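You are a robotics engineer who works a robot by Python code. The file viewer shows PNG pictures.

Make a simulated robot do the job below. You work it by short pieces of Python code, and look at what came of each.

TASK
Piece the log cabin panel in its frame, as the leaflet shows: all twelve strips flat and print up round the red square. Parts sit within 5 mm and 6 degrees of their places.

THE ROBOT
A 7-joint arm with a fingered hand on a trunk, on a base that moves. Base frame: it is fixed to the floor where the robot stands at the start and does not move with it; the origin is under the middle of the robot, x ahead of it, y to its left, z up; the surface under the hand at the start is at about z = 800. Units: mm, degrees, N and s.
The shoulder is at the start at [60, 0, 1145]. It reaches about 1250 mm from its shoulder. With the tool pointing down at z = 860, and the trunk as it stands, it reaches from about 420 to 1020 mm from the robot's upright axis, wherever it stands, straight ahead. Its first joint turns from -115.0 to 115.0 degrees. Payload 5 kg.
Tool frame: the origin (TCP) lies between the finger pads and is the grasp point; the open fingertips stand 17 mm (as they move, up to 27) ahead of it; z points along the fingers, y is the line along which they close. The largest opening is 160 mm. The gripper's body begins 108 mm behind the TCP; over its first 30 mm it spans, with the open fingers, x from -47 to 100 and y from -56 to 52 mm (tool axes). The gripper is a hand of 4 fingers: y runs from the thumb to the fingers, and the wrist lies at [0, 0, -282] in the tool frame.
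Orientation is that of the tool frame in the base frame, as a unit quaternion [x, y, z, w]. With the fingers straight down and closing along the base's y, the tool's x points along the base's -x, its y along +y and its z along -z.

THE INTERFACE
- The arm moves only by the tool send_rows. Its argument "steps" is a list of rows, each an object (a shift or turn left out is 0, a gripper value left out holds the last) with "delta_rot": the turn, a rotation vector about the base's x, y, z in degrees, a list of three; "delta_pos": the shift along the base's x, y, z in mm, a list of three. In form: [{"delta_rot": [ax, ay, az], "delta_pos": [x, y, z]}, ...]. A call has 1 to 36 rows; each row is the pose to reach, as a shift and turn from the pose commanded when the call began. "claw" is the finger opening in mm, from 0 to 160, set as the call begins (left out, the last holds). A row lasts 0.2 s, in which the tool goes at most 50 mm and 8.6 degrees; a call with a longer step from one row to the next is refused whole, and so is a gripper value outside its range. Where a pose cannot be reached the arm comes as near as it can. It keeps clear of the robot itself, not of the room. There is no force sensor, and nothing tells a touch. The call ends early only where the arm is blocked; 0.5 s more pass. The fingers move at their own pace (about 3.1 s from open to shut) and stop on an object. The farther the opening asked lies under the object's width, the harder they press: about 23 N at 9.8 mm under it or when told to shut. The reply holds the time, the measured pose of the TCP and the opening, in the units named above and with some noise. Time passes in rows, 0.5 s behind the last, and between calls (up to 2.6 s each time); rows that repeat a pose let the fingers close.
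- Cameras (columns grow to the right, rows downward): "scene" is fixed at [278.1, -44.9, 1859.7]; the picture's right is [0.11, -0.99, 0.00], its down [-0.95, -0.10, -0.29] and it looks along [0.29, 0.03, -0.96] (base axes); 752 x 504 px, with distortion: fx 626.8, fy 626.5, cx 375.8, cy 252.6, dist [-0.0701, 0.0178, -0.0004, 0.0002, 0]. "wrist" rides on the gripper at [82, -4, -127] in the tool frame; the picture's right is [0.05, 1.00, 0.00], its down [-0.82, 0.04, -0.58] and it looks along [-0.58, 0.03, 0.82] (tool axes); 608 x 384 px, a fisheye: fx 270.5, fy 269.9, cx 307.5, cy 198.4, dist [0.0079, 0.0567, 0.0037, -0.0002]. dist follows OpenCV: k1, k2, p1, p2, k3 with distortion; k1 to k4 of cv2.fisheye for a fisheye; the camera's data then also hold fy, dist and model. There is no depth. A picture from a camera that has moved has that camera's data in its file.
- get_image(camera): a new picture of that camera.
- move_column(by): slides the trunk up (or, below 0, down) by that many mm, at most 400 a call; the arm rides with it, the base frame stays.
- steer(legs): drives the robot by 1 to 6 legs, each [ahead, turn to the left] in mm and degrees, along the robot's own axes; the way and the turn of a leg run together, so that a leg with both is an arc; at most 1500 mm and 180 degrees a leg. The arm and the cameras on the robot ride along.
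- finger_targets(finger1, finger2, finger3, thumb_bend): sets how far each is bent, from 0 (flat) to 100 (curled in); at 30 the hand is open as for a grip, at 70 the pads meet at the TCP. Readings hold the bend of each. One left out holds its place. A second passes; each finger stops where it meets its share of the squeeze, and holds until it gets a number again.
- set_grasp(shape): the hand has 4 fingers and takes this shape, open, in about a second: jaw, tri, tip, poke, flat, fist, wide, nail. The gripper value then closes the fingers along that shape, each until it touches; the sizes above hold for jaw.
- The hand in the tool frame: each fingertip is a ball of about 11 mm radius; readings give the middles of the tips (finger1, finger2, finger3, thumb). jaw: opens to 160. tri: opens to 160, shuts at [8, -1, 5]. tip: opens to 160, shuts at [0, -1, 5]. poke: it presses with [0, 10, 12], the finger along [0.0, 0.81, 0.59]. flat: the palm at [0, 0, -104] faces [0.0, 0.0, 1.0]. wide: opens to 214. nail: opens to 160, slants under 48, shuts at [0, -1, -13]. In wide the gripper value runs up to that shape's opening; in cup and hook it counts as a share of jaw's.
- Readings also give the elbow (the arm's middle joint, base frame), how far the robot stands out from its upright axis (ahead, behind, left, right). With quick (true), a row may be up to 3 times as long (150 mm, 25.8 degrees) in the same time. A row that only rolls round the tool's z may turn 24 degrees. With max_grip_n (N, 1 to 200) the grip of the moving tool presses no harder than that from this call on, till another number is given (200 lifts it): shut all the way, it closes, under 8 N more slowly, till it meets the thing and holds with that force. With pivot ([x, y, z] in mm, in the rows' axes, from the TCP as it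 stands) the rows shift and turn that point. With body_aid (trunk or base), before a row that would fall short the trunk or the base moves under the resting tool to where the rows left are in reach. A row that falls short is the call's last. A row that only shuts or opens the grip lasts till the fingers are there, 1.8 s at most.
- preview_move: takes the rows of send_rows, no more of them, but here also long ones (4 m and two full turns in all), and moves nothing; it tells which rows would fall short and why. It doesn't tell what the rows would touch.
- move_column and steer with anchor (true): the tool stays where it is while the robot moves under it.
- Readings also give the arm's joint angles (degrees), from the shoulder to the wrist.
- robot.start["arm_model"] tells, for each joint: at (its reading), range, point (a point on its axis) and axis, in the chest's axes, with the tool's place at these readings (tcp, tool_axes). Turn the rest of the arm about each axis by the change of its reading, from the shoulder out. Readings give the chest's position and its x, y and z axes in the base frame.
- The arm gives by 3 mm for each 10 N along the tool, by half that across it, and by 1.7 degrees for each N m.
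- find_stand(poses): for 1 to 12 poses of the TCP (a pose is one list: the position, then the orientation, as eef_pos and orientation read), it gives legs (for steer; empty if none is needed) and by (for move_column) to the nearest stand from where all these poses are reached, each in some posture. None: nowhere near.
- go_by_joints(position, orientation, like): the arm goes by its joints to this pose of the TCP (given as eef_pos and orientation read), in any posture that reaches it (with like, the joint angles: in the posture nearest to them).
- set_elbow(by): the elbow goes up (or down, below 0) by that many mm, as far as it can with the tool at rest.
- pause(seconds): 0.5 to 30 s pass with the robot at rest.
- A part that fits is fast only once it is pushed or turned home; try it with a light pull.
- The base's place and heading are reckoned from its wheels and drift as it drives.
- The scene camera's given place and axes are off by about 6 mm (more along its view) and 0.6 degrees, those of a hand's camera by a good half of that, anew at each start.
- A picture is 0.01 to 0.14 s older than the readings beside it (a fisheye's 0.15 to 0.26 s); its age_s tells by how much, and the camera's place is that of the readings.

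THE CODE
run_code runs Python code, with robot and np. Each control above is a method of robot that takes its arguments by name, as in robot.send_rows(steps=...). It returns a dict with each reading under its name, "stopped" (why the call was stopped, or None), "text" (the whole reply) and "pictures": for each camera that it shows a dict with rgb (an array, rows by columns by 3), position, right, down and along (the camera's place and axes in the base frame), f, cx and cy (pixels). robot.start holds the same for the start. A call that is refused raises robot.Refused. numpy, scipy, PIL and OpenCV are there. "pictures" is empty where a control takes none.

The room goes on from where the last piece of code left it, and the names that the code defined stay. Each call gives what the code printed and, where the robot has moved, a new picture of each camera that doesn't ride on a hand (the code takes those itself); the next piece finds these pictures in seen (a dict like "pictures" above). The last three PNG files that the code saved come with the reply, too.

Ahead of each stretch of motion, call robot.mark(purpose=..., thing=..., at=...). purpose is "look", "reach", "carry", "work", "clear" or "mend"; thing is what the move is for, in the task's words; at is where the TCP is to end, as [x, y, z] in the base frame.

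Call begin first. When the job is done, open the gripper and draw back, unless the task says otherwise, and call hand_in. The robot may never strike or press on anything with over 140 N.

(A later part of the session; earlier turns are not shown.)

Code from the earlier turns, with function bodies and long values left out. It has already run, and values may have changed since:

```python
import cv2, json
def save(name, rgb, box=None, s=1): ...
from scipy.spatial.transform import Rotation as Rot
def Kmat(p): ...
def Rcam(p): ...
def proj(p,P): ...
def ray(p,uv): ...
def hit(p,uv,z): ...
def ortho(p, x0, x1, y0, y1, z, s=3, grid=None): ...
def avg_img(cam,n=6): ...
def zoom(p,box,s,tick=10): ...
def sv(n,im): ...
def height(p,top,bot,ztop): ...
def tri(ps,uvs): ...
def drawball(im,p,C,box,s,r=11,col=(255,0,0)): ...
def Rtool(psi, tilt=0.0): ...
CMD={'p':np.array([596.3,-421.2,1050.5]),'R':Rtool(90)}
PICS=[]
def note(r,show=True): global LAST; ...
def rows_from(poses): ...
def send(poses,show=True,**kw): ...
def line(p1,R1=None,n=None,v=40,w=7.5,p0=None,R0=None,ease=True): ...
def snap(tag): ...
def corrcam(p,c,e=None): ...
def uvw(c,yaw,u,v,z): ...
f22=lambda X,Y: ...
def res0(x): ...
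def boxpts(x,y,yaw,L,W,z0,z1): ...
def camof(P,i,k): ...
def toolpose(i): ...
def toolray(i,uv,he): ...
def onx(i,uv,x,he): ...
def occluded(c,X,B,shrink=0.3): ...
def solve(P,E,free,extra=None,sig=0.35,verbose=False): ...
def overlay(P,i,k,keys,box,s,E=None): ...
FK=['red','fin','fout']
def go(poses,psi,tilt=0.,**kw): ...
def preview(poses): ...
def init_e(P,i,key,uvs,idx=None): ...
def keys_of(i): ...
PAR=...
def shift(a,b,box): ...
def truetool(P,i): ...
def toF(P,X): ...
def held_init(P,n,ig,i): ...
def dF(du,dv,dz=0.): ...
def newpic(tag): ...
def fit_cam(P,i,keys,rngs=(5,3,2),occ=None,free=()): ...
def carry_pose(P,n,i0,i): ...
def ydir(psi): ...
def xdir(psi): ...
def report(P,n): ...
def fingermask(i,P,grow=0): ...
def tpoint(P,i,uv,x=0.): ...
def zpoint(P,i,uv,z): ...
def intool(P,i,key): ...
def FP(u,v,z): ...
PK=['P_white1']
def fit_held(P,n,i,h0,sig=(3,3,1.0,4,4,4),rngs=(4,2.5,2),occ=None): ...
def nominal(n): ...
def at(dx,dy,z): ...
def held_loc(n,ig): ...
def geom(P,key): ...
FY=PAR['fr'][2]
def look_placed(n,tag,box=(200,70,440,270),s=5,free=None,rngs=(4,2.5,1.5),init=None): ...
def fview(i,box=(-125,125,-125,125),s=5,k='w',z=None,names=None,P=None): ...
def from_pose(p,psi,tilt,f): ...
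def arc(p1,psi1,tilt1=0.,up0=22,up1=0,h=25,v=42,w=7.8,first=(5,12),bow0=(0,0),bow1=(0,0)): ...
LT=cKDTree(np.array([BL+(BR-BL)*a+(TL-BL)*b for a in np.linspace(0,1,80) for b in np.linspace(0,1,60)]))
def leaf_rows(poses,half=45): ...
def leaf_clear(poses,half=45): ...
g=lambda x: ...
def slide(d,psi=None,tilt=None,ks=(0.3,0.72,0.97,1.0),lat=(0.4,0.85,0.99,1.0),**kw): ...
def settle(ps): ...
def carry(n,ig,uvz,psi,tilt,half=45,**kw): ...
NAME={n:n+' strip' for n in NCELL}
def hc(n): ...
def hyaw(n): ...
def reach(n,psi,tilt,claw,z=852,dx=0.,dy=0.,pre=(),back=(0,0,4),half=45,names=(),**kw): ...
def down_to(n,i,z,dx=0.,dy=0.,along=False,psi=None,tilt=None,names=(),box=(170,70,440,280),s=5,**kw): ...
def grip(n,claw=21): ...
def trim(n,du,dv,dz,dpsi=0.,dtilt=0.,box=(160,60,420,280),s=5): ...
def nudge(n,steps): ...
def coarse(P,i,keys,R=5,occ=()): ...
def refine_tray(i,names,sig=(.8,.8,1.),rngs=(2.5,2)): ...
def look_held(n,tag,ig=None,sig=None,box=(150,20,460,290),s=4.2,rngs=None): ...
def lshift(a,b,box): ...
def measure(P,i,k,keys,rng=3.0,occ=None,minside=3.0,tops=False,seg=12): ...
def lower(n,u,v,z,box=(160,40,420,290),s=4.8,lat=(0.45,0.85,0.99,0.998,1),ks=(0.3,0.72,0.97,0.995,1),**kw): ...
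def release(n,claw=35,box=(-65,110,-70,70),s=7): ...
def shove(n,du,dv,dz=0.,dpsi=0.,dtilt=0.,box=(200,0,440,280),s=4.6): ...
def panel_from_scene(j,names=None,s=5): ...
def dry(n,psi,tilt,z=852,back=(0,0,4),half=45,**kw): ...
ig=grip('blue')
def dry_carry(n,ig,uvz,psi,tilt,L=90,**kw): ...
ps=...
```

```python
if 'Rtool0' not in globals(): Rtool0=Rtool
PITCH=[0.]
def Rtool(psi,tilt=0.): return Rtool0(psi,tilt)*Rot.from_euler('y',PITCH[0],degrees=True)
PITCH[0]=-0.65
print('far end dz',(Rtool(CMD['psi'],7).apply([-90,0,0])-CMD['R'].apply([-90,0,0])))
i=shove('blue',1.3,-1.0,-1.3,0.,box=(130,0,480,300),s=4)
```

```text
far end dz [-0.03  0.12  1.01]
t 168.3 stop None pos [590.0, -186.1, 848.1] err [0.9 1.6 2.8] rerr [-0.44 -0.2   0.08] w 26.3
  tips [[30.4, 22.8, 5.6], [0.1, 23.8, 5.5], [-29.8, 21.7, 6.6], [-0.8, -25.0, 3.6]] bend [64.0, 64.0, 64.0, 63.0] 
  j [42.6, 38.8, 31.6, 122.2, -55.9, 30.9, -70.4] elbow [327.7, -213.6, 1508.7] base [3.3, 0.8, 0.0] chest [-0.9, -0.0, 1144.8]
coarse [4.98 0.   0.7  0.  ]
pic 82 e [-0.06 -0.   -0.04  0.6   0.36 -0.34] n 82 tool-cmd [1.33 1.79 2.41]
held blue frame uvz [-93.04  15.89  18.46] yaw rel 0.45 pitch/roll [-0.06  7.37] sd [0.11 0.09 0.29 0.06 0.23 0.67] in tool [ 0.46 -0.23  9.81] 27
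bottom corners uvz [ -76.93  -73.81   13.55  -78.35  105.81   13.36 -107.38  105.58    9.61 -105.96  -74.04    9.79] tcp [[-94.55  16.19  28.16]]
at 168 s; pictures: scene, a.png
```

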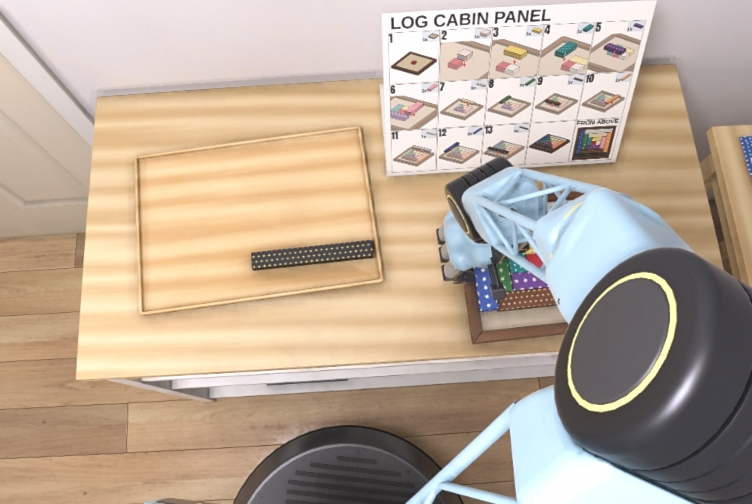

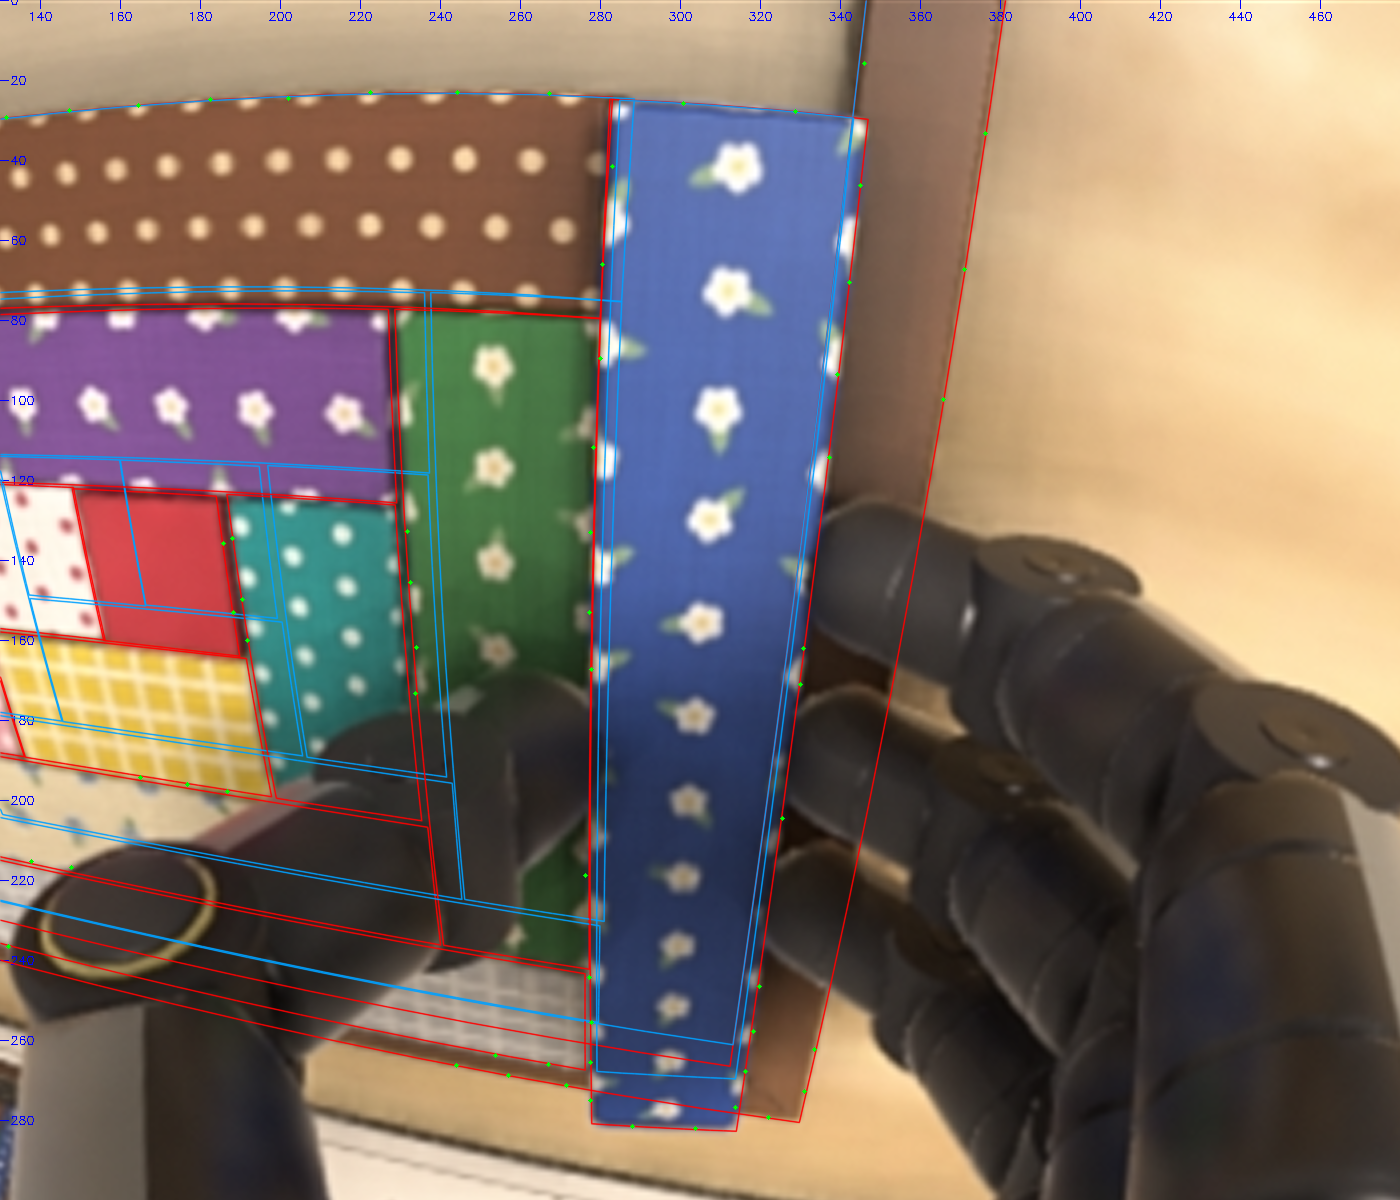

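```python
i=shove('blue',0.6,-0.9,-1.1,-0.35,box=(130,0,480,300),s=4)
```

```text
t 169.2 stop None pos [589.8, -188.3, 848.5] err [1.5 0.1 4.3] rerr [-0.41 -0.45  0.1 ] w 26.6
  tips [[30.3, 23.5, 6.2], [0.1, 23.8, 5.5], [-29.8, 21.7, 6.6], [-0.8, -25.0, 3.6]] bend [64.0, 64.0, 64.0, 63.0] 
  j [42.6, 38.7, 31.4, 122.4, -56.1, 30.5, -70.0] elbow [327.0, -214.7, 1511.5] base [3.3, 0.8, 0.0] chest [-0.8, 0.2, 1144.8]
coarse [ 4.84  1.4  -0.7  -2.  ]
pic 83 e [-0.02 -0.02 -0.18  1.61 -0.32 -1.43] n 80 tool-cmd [1.66 1.61 3.56]
held blue frame uvz [-92.4   15.31  18.4 ] yaw rel 0.23 pitch/roll [0.34 7.55] sd [0.12 0.09 0.31 0.06 0.24 0.67] in tool [ 0.45 -0.01  9.88] 27
bottom corners uvz [ -76.62  -74.41   12.91  -77.34  105.21   13.98 -106.35  105.12   10.14 -105.64  -74.5     9.07] tcp [[-93.7   15.57  28.21]]
at 169 s; pictures: scene, a.png
```

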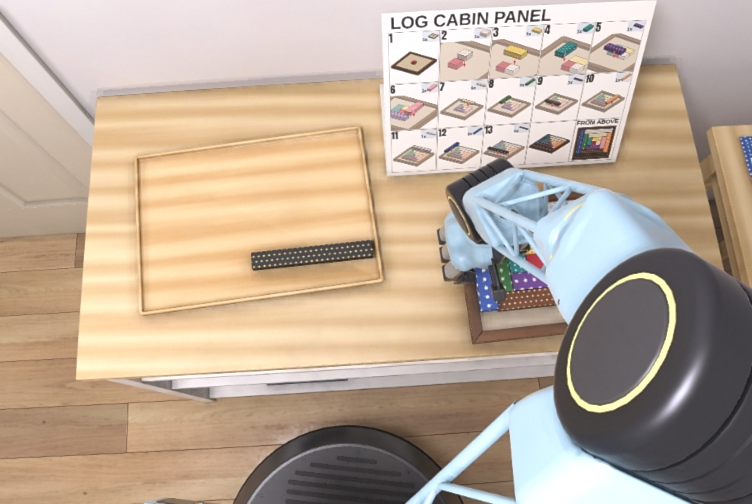

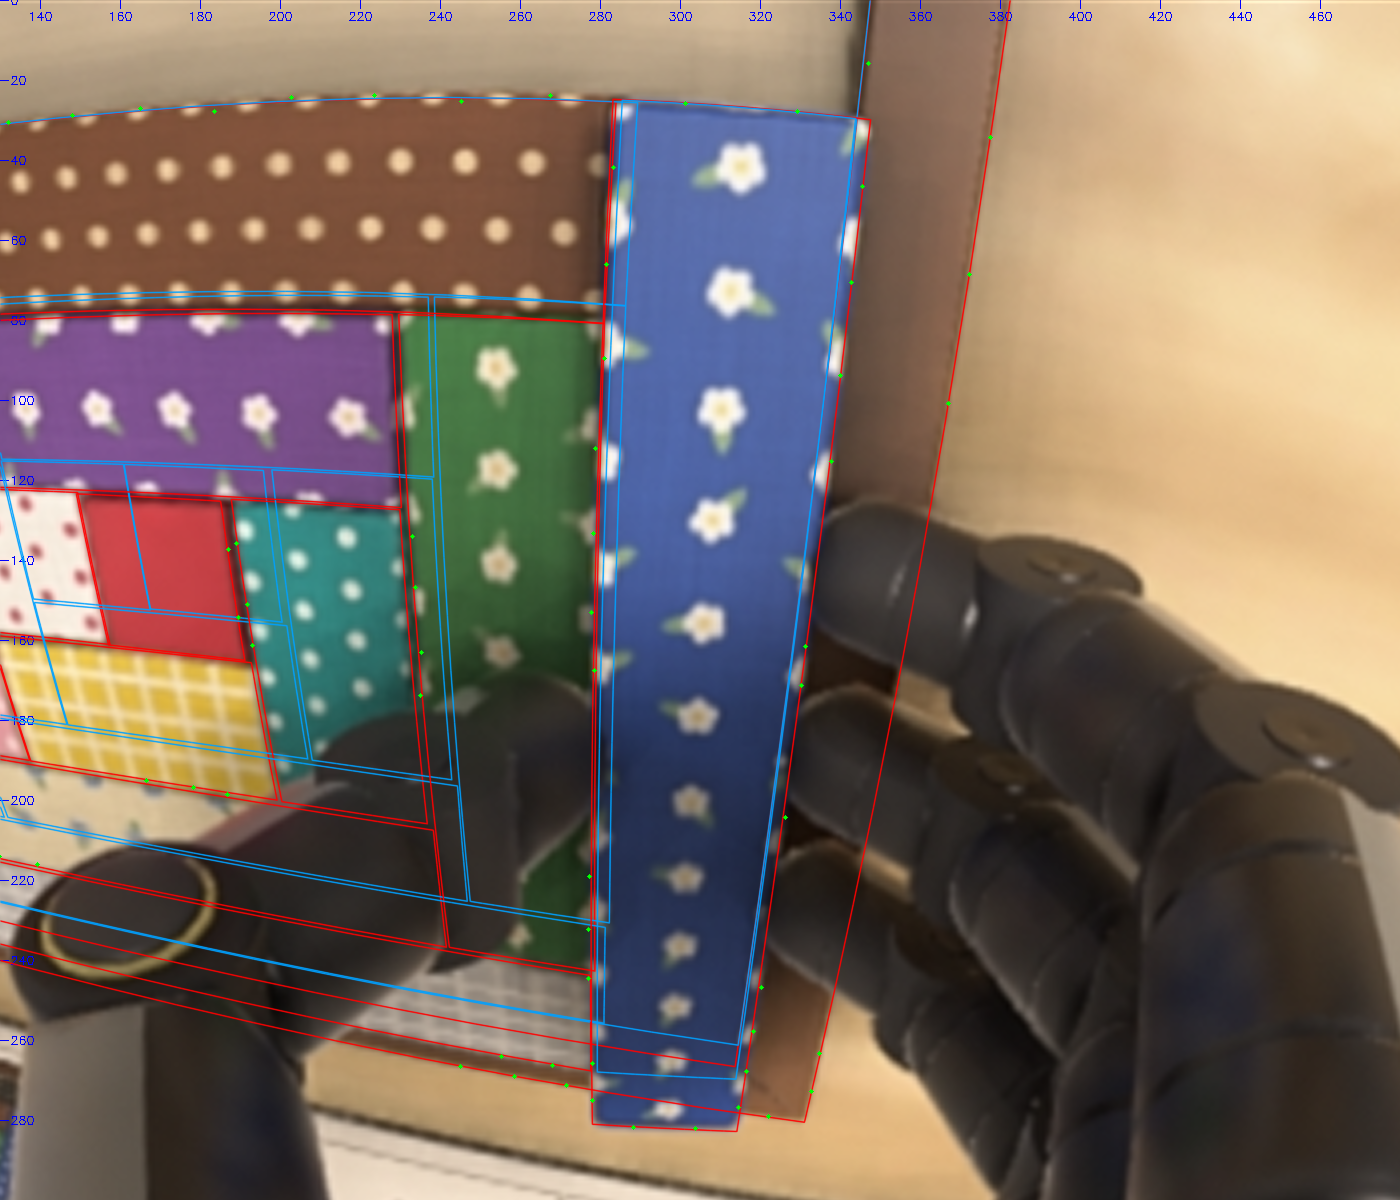

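```python
p0=CMD['p'].copy(); ps_,t_=CMD['psi']-0.1,6.0
poses=[(p0+dF(0,0.2,1.2),Rtool(ps_,6.3)),(p0+dF(0.3,0.3,1.4),Rtool(ps_,t_)),(p0+dF(1.2,0.3,1.4),Rtool(ps_,t_)),(p0+dF(1.55,0.3,1.4),Rtool(ps_,t_)),(p0+dF(1.6,0.3,1.4),Rtool(ps_,t_))]
go(poses,ps_,t_)
i=look_held('blue','in blue',box=(130,0,480,300),s=4,sig=(.6,.6,.5,.7,1,.7),rngs=(2.5,1.5))
sv('b.png',fview(i,(-125,20,-115,115),5))
```

```text
t 170.3 stop None pos [589.1, -188.4, 848.5] err [0.2 1.5 2.9] rerr [-0.39 -0.23 -0.04] w 27.1
  tips [[30.3, 23.5, 6.2], [0.1, 23.8, 5.5], [-30.6, 22.1, 6.4], [-0.8, -25.0, 3.6]] bend [64.0, 64.0, 64.0, 63.0] 
  j [44.0, 39.1, 32.5, 121.9, -54.5, 31.1, -71.9] elbow [323.0, -219.7, 1507.6] base [3.3, 0.8, 0.0] chest [-0.7, 0.1, 1144.8]
coarse [ 4.86  0.    0.   -2.  ]
pic 84 e [-0.11 -0.11 -0.1   0.53  0.1  -1.25] n 82 tool-cmd [0.98 1.16 2.82]
held blue frame uvz [-90.47  14.93  19.05] yaw rel -0.03 pitch/roll [0.8  6.51] sd [0.12 0.09 0.33 0.07 0.26 0.67] in tool [ 0.32 -0.23  9.9 ] 28
bottom corners uvz [ -75.19  -74.81   12.55  -75.1   104.8    15.07 -104.18  104.86   11.76 -104.28  -74.75    9.24] tcp [[-91.8   15.11  28.87]]
at 170 s; pictures: scene, a.png, b.png
```

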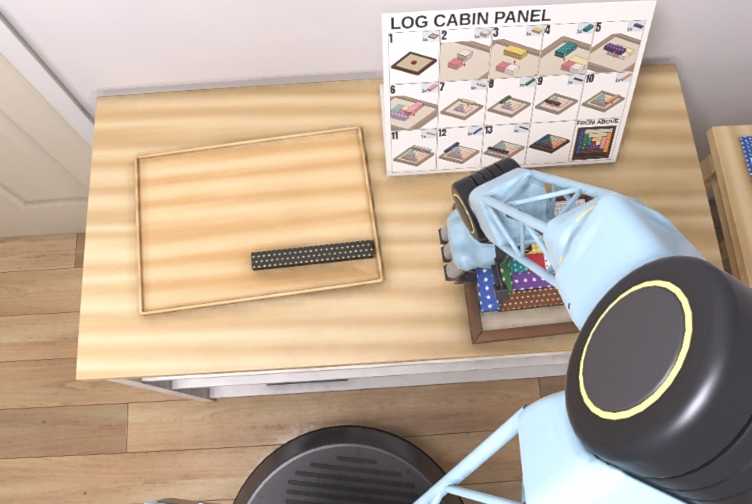

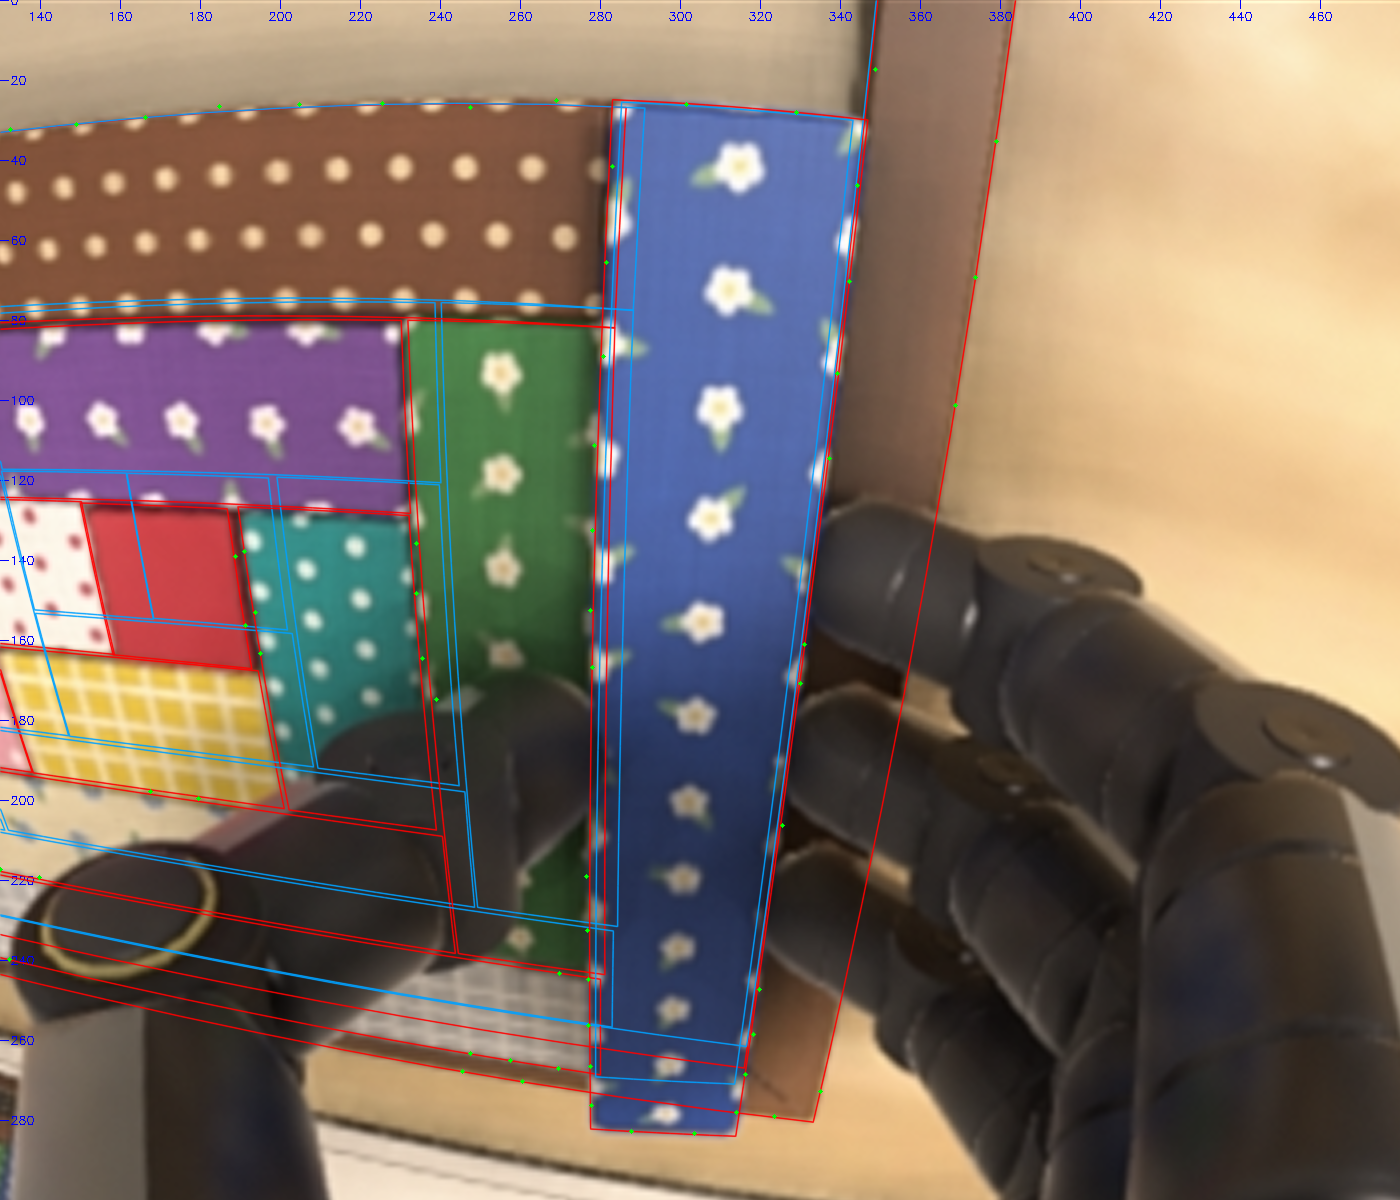

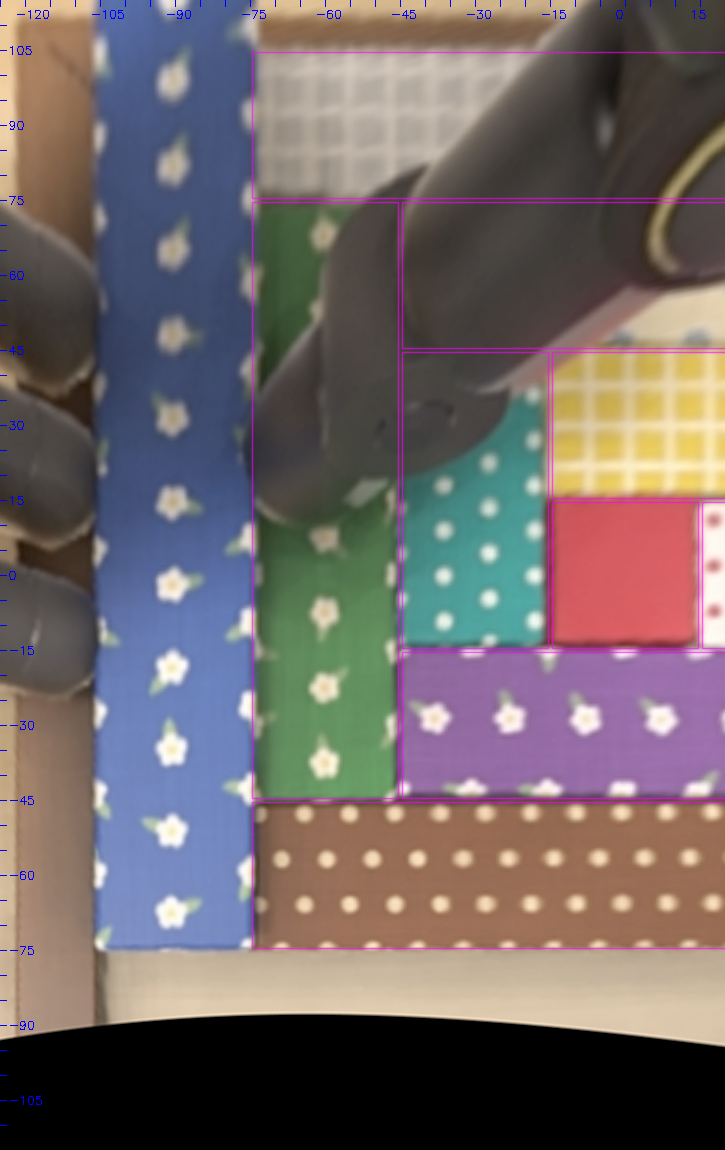

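```python
print({k:toF(PAR,np.r_[PAR[k][:2],0])[0][:2].round(2).tolist()+[round((PAR[k][2]-FY+45)%90-45,2)] for k in PK})
PAR['P_green']=np.r_[FP(-60.3,15.3,0)[:2],PAR['P_green'][2]]
PAR['P_brown']=np.r_[FP(-0.4,-59.9,0)[:2],PAR['P_brown'][2]]
PAR['P_teal']=np.r_[FP(-30.6,14.9,0)[:2],PAR['P_teal'][2]]
key='H_blue'
E=fit_cam(PAR,i,FK+PK,occ=[key],rngs=(2.5,2,1.5))
t,R=truetool(PAR,i); t0,R0=truetool(PAR,83)
E+=fit_held(PAR,'blue',i,PAR[key].copy(),sig=(1,1,1,1,1,1),rngs=(2,1.5))
print(toF(PAR,geom(PAR,key))[4:].ravel())
ims=[fview(k,(-125,0,30,130),5.5,names=[]) for k in (82,83,84)]
sv('b.png',np.hstack(ims[1:]))
ims=[fview(k,(-125,0,-90,0),5.5,names=[]) for k in (83,84)]
sv('c.png',np.hstack(ims))
```

```text
{'P_white1': [29.3, 0.0, np.float64(0.0)], 'P_yellow': [14.2, 29.9, np.float64(0.3)], 'P_teal': [-31.0, 14.8, np.float64(0.3)], 'P_purple': [-1.0, -29.8, np.float64(0.2)], 'P_pink': [59.0, -0.0, np.float64(0.4)], 'P_cream': [12.9, 60.3, np.float64(0.0)], 'P_green': [-61.7, 15.0, np.float64(0.4)], 'P_brown': [-1.2, -59.9, np.float64(-0.3)], 'P_orange': [89.4, 0.5, np.float64(0.7)], 'P_white6': [13.9, 90.7, np.float64(0.0)]}
pic 84 e [-0.15 -0.1  -0.1   0.45 -0.06 -1.19] n 76 tool-cmd [0.92 1.08 2.9 ]
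held blue frame uvz [-90.4   14.88  18.86] yaw rel -0.06 pitch/roll [1.02 6.59] sd [0.12 0.11 0.38 0.07 0.27 0.92] in tool [ 0.31 -0.22 10.17] 28
[ -75.16  -74.84   12.05  -74.97  104.76   15.26 -104.05  104.85   11.9  -104.23  -74.75    8.69]
at 170 s; pictures: b.png, c.png
```

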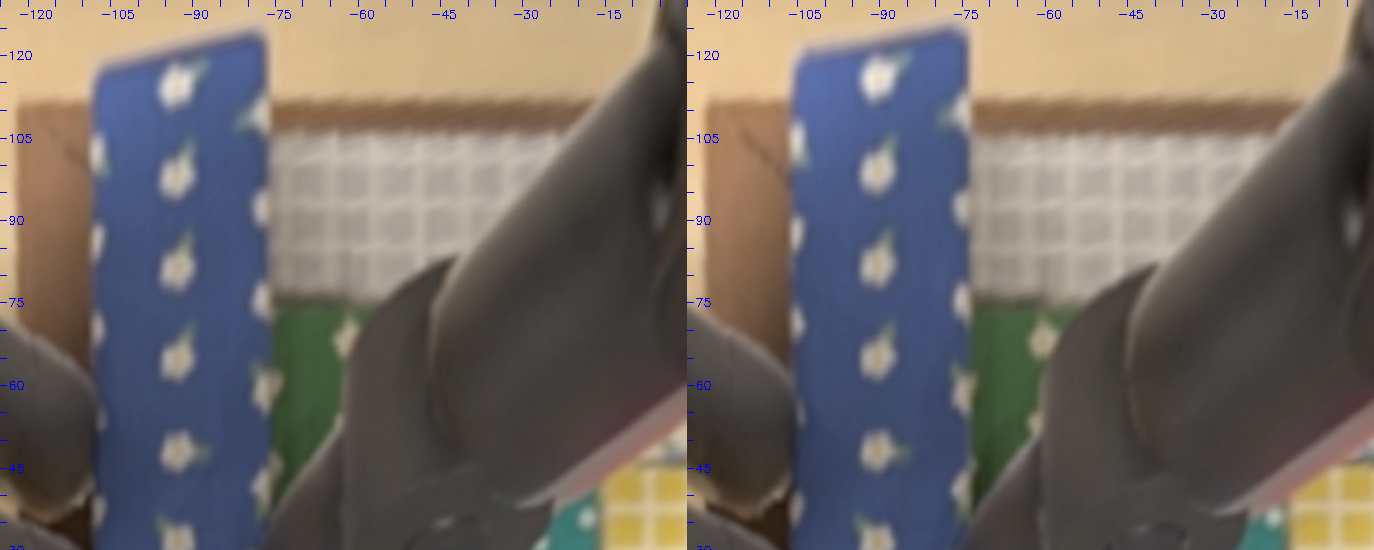

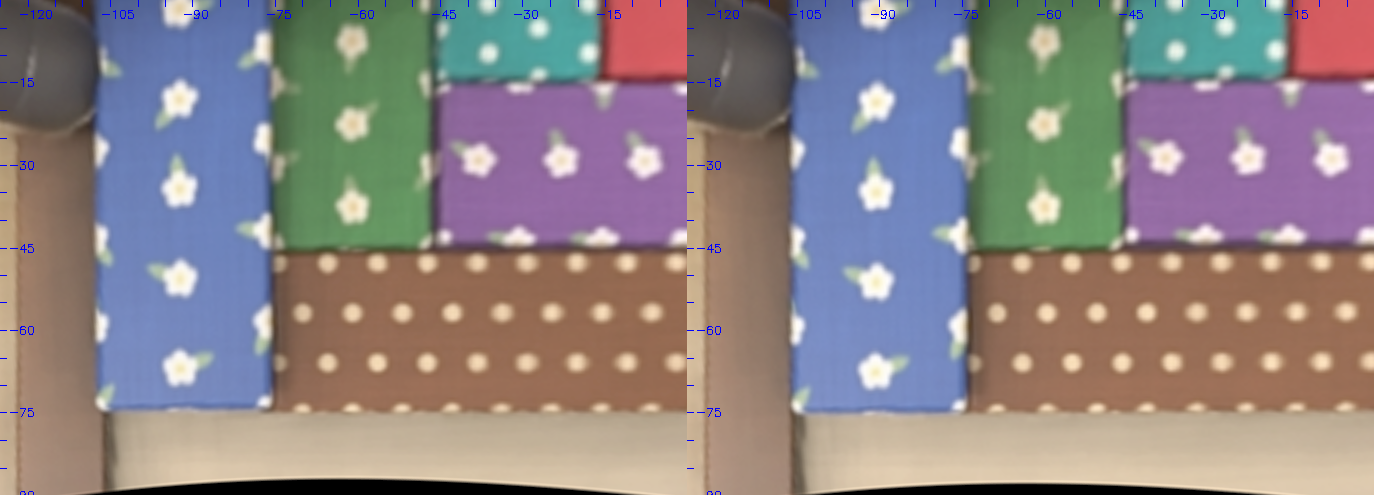

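```python
import scipy.signal as sg
for k in (76,81,82,83,84):
    im=fview(k,(-74,-30,80,102),10,names=[]).astype(float)[:, :, 1]
    rows=im[25:130,100:]  # v 99..89
    pr=rows.mean(0); pr=pr-cv2.GaussianBlur(pr[None],(0,0),30)[0]
    pk,_=sg.find_peaks(pr,distance=50,prominence=2)
    print(k,(-74+(pk+100)/10).round(1))
```

```text
76 [-56.7 -48.5 -40.5 -32.5]
81 [-56.9 -48.7 -40.3 -33.9]
82 [-56.8 -48.7 -40.4 -34. ]
83 [-57.1 -48.8 -40.4 -33.5]
84 [-62.8 -55.3 -46.9 -38.6 -31.3]
at 170 s; pictures: none, as the robot has not moved
```

```python
PAR['P_white6']=np.r_[FP(15.5,90.7,0)[:2],PAR['P_white6'][2]]
PAR['P_cream']=np.r_[FP(14.2,60.3,0)[:2],PAR['P_cream'][2]]
CMD['p']=CMD['p']+[0,0,0]
robot.mark(purpose='clear',thing=NAME['blue'],at=[float(x) for x in CMD['p']+[0,0,1.6]])
go([(CMD['p']+[0,0,1.6],CMD['R'])],CMD['psi'],CMD['tilt'],claw=35)
n='blue'; i=newpic('dropped '+n); PAR['P_'+n]=nominal(n); PK.append('P_'+n)
fit_cam(PAR,i,FK+[k for k in PK if k!='P_'+n],occ=PK,rngs=(3.5,2.5,1.5)); sv('c.png',fview(i,(-130,60,-100,125),5.2))
sv('a.png',overlay(PAR,i,'w',FK+PK,(130,0,480,300),4,[]))
```

```text
t 171.0 stop None pos [588.6, -188.6, 848.5] err [-0.3  1.3  1.3] rerr [-0.28 -0.21 -0.04] w 28.9
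  tips [[30.1, 25.2, 6.0], [0.5, 25.0, 7.3], [-29.9, 23.8, 7.5], [-0.3, -26.0, 3.1]] bend [63.0, 63.0, 63.0, 63.0] 
  j [44.1, 39.1, 32.6, 121.9, -54.4, 31.1, -72.1] elbow [322.1, -220.7, 1511.2] base [3.3, 0.8, 0.0] chest [-0.6, -0.0, 1144.7]
pic 85 e [-0.07 -0.04 -0.09  0.4   0.24 -1.22] n 78 tool-cmd [0.5  0.9  1.39]
at 171 s; pictures: scene, c.png, a.png
```

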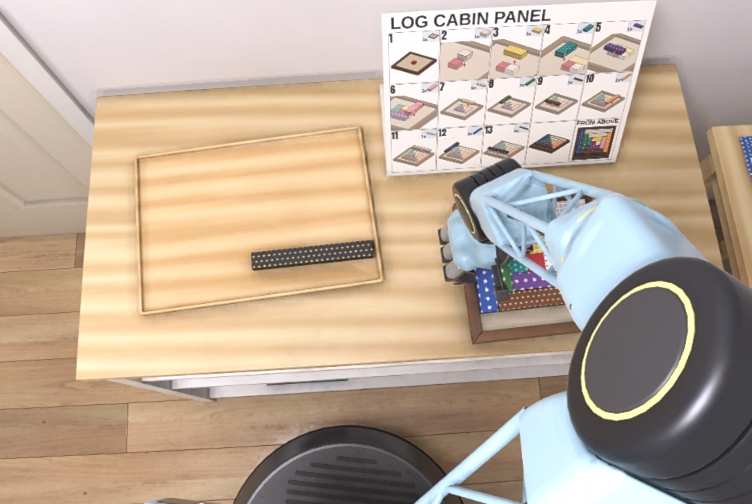

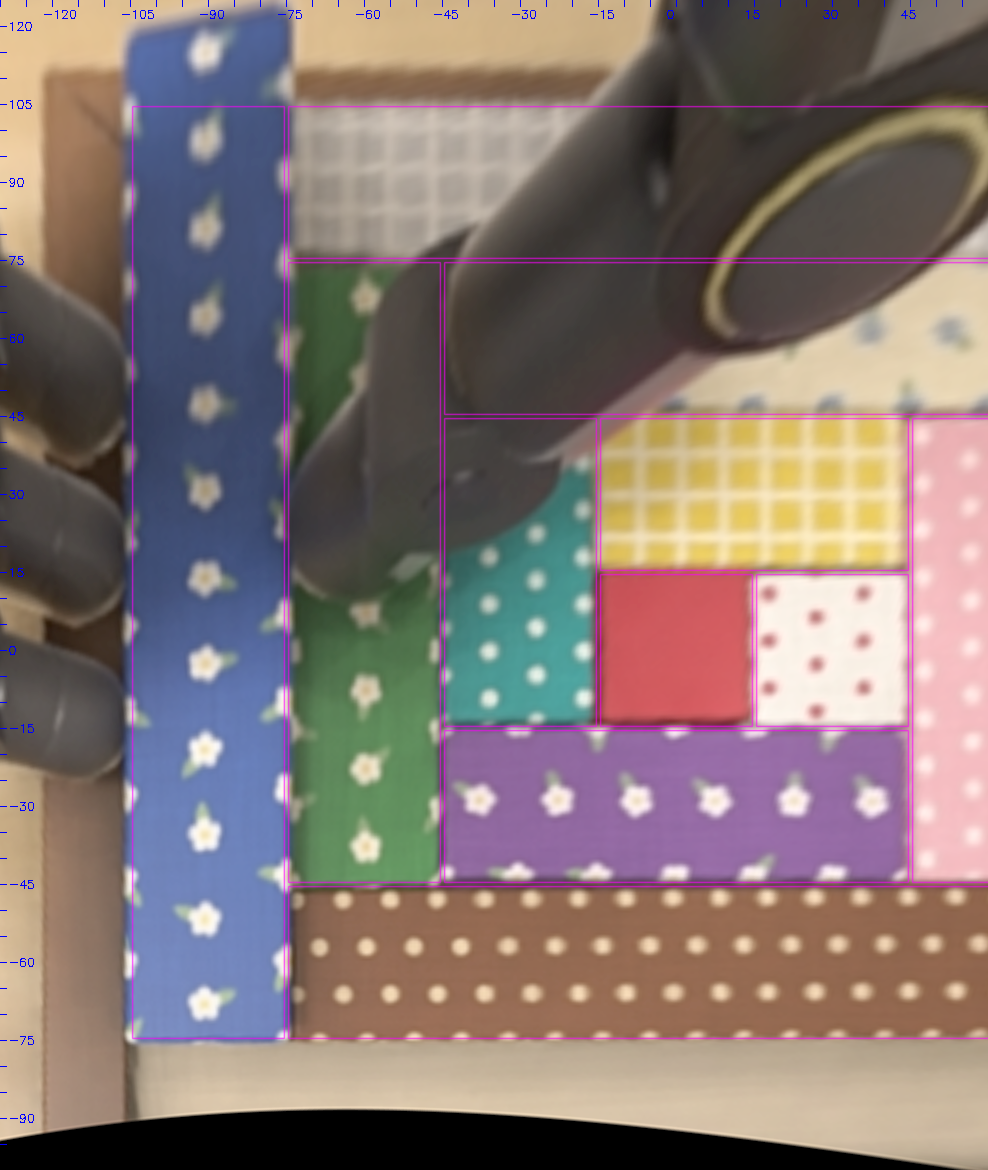

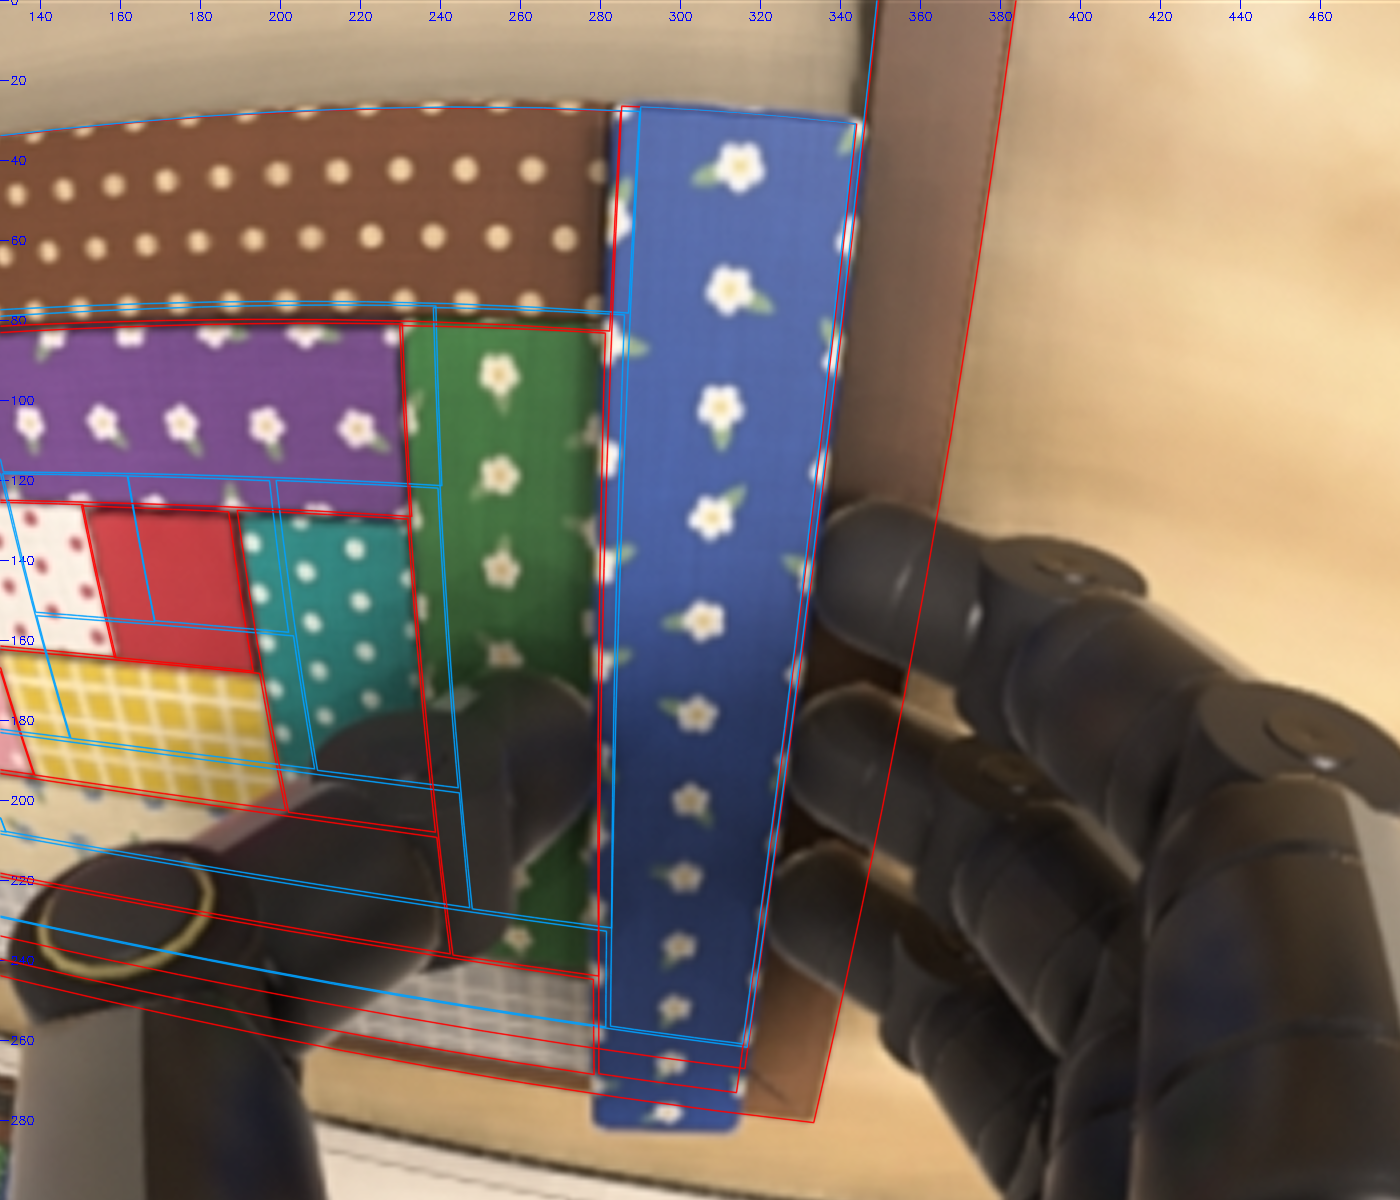

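```python
i=newpic('dropped blue b'); print(PICS[i].keys())
fit_cam(PAR,i,FK+[k for k in PK if k!='P_'+n],occ=PK,rngs=(3.5,2.5,1.5)); sv('c.png',fview(i,(-130,60,-100,125),5.2))
sv('a.png',overlay(PAR,i,'w',FK+PK,(130,0,480,300),4,[]))
```

```text
dict_keys(['tag', 'w', 's', 'r', 'cmd'])
pic 86 e [-0.06  0.04 -0.17  0.71  0.74 -0.95] n 78 tool-cmd [0.3  0.7  1.38]
at 171 s; pictures: c.png, a.png
```

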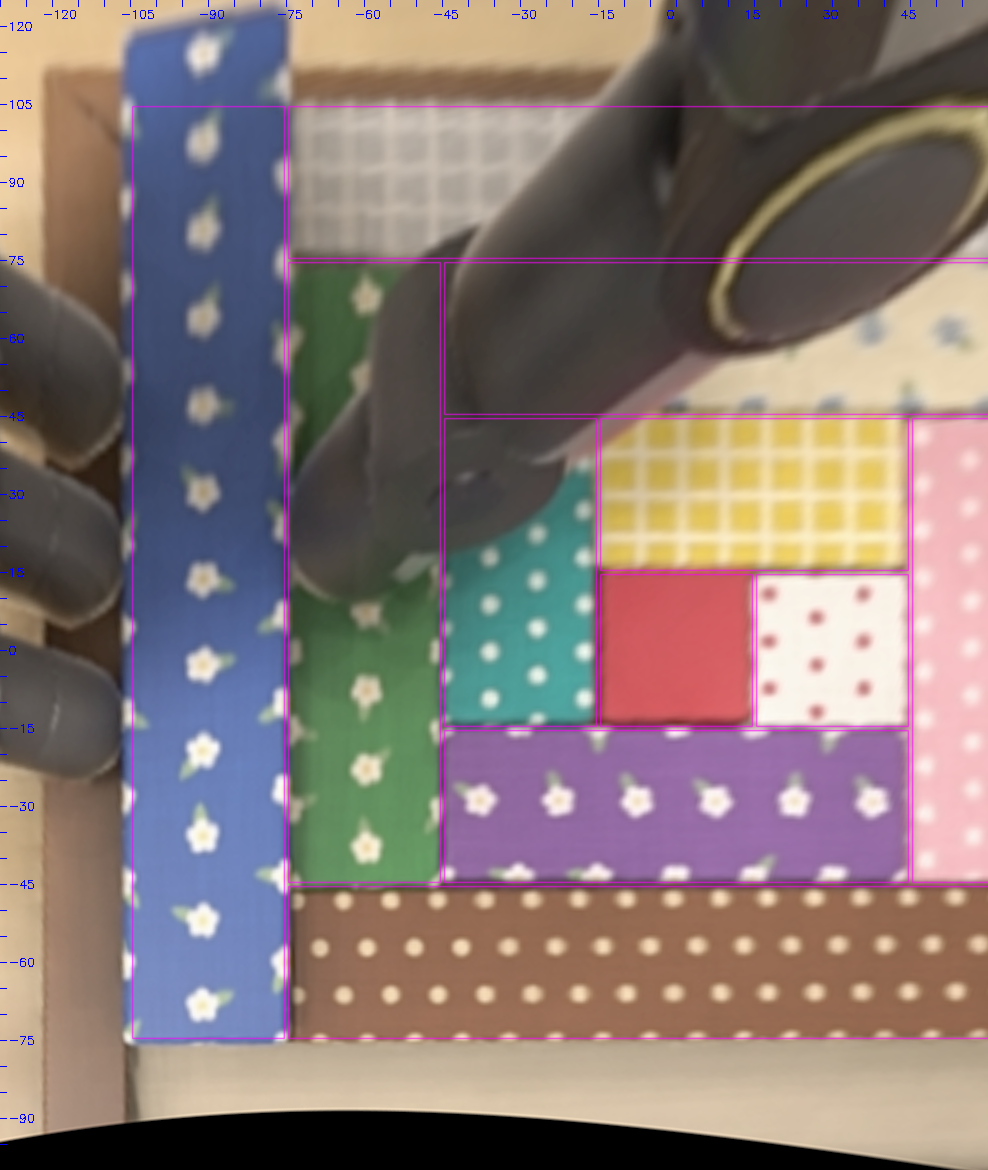

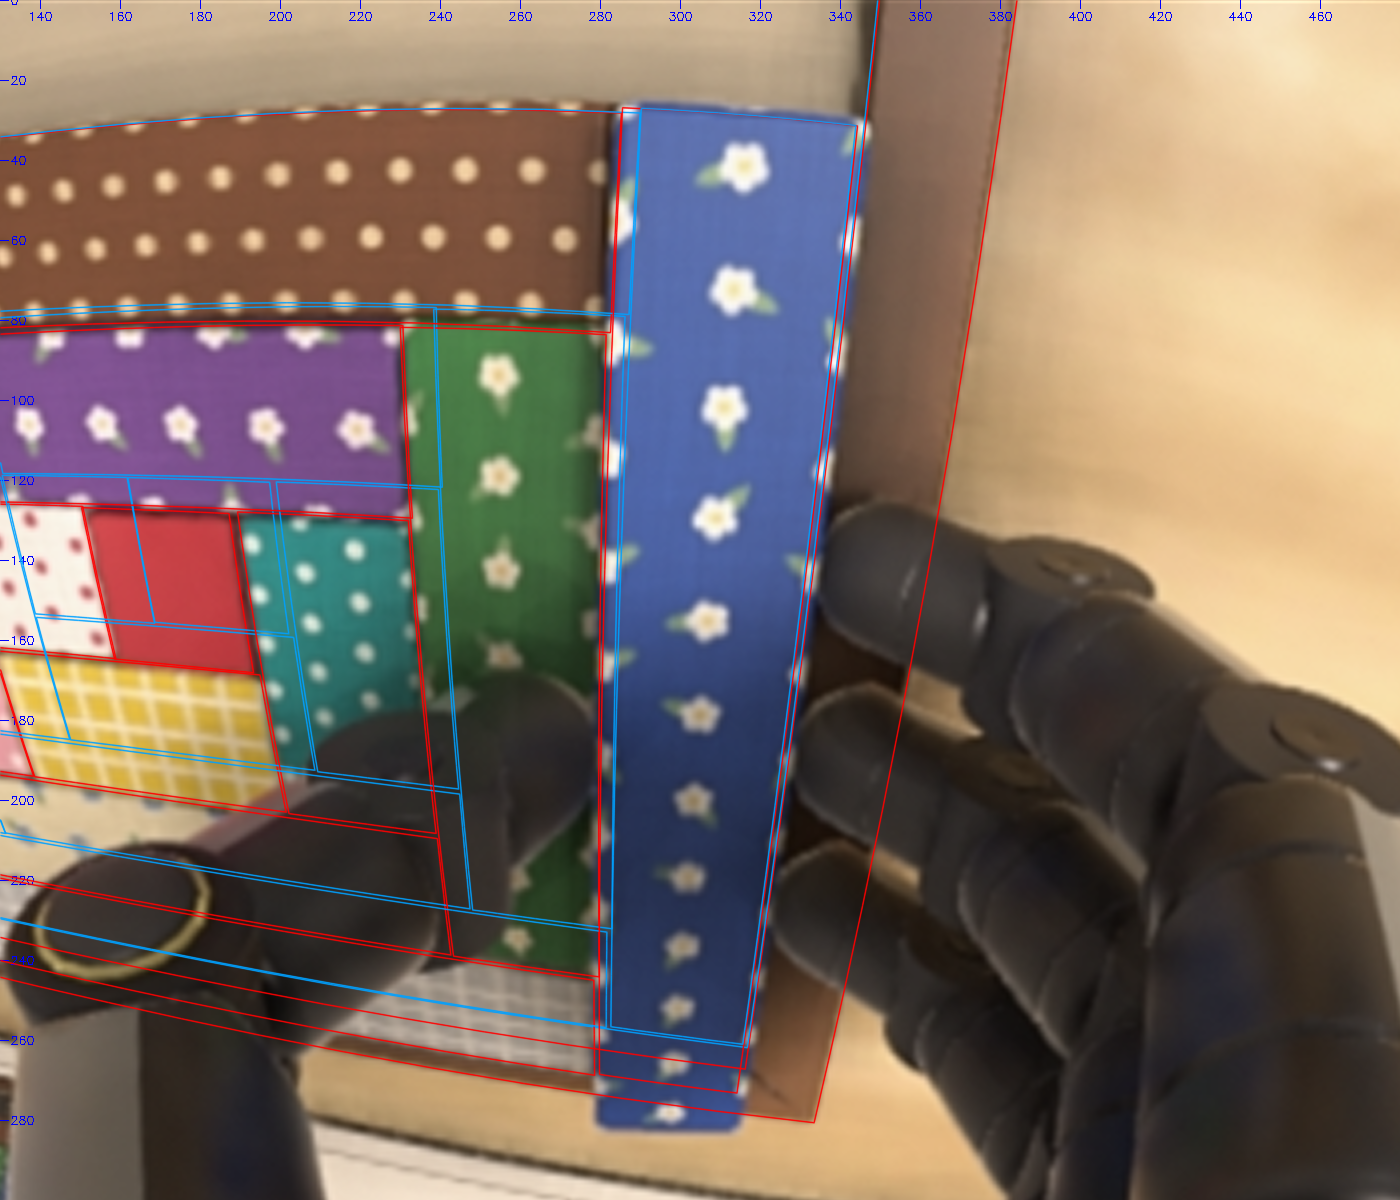

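```python
r=robot.pause(seconds=0.5); LAST=r; print(r['gripper_width'])
i=newpic('dropped blue c')
fit_cam(PAR,i,FK+[k for k in PK if k!='P_'+n],occ=PK,rngs=(3.5,2.5,1.5)); sv('c.png',fview(i,(-130,60,-100,125),5.2))
sv('a.png',overlay(PAR,i,'w',FK+PK,(130,0,480,300),4,[]))
```

```text
33.8
pic 87 e [-0.08  0.01 -0.15  0.66  0.56 -1.23] n 77 tool-cmd [-0.02  0.3   1.05]
at 172 s; pictures: scene, c.png, a.png
```

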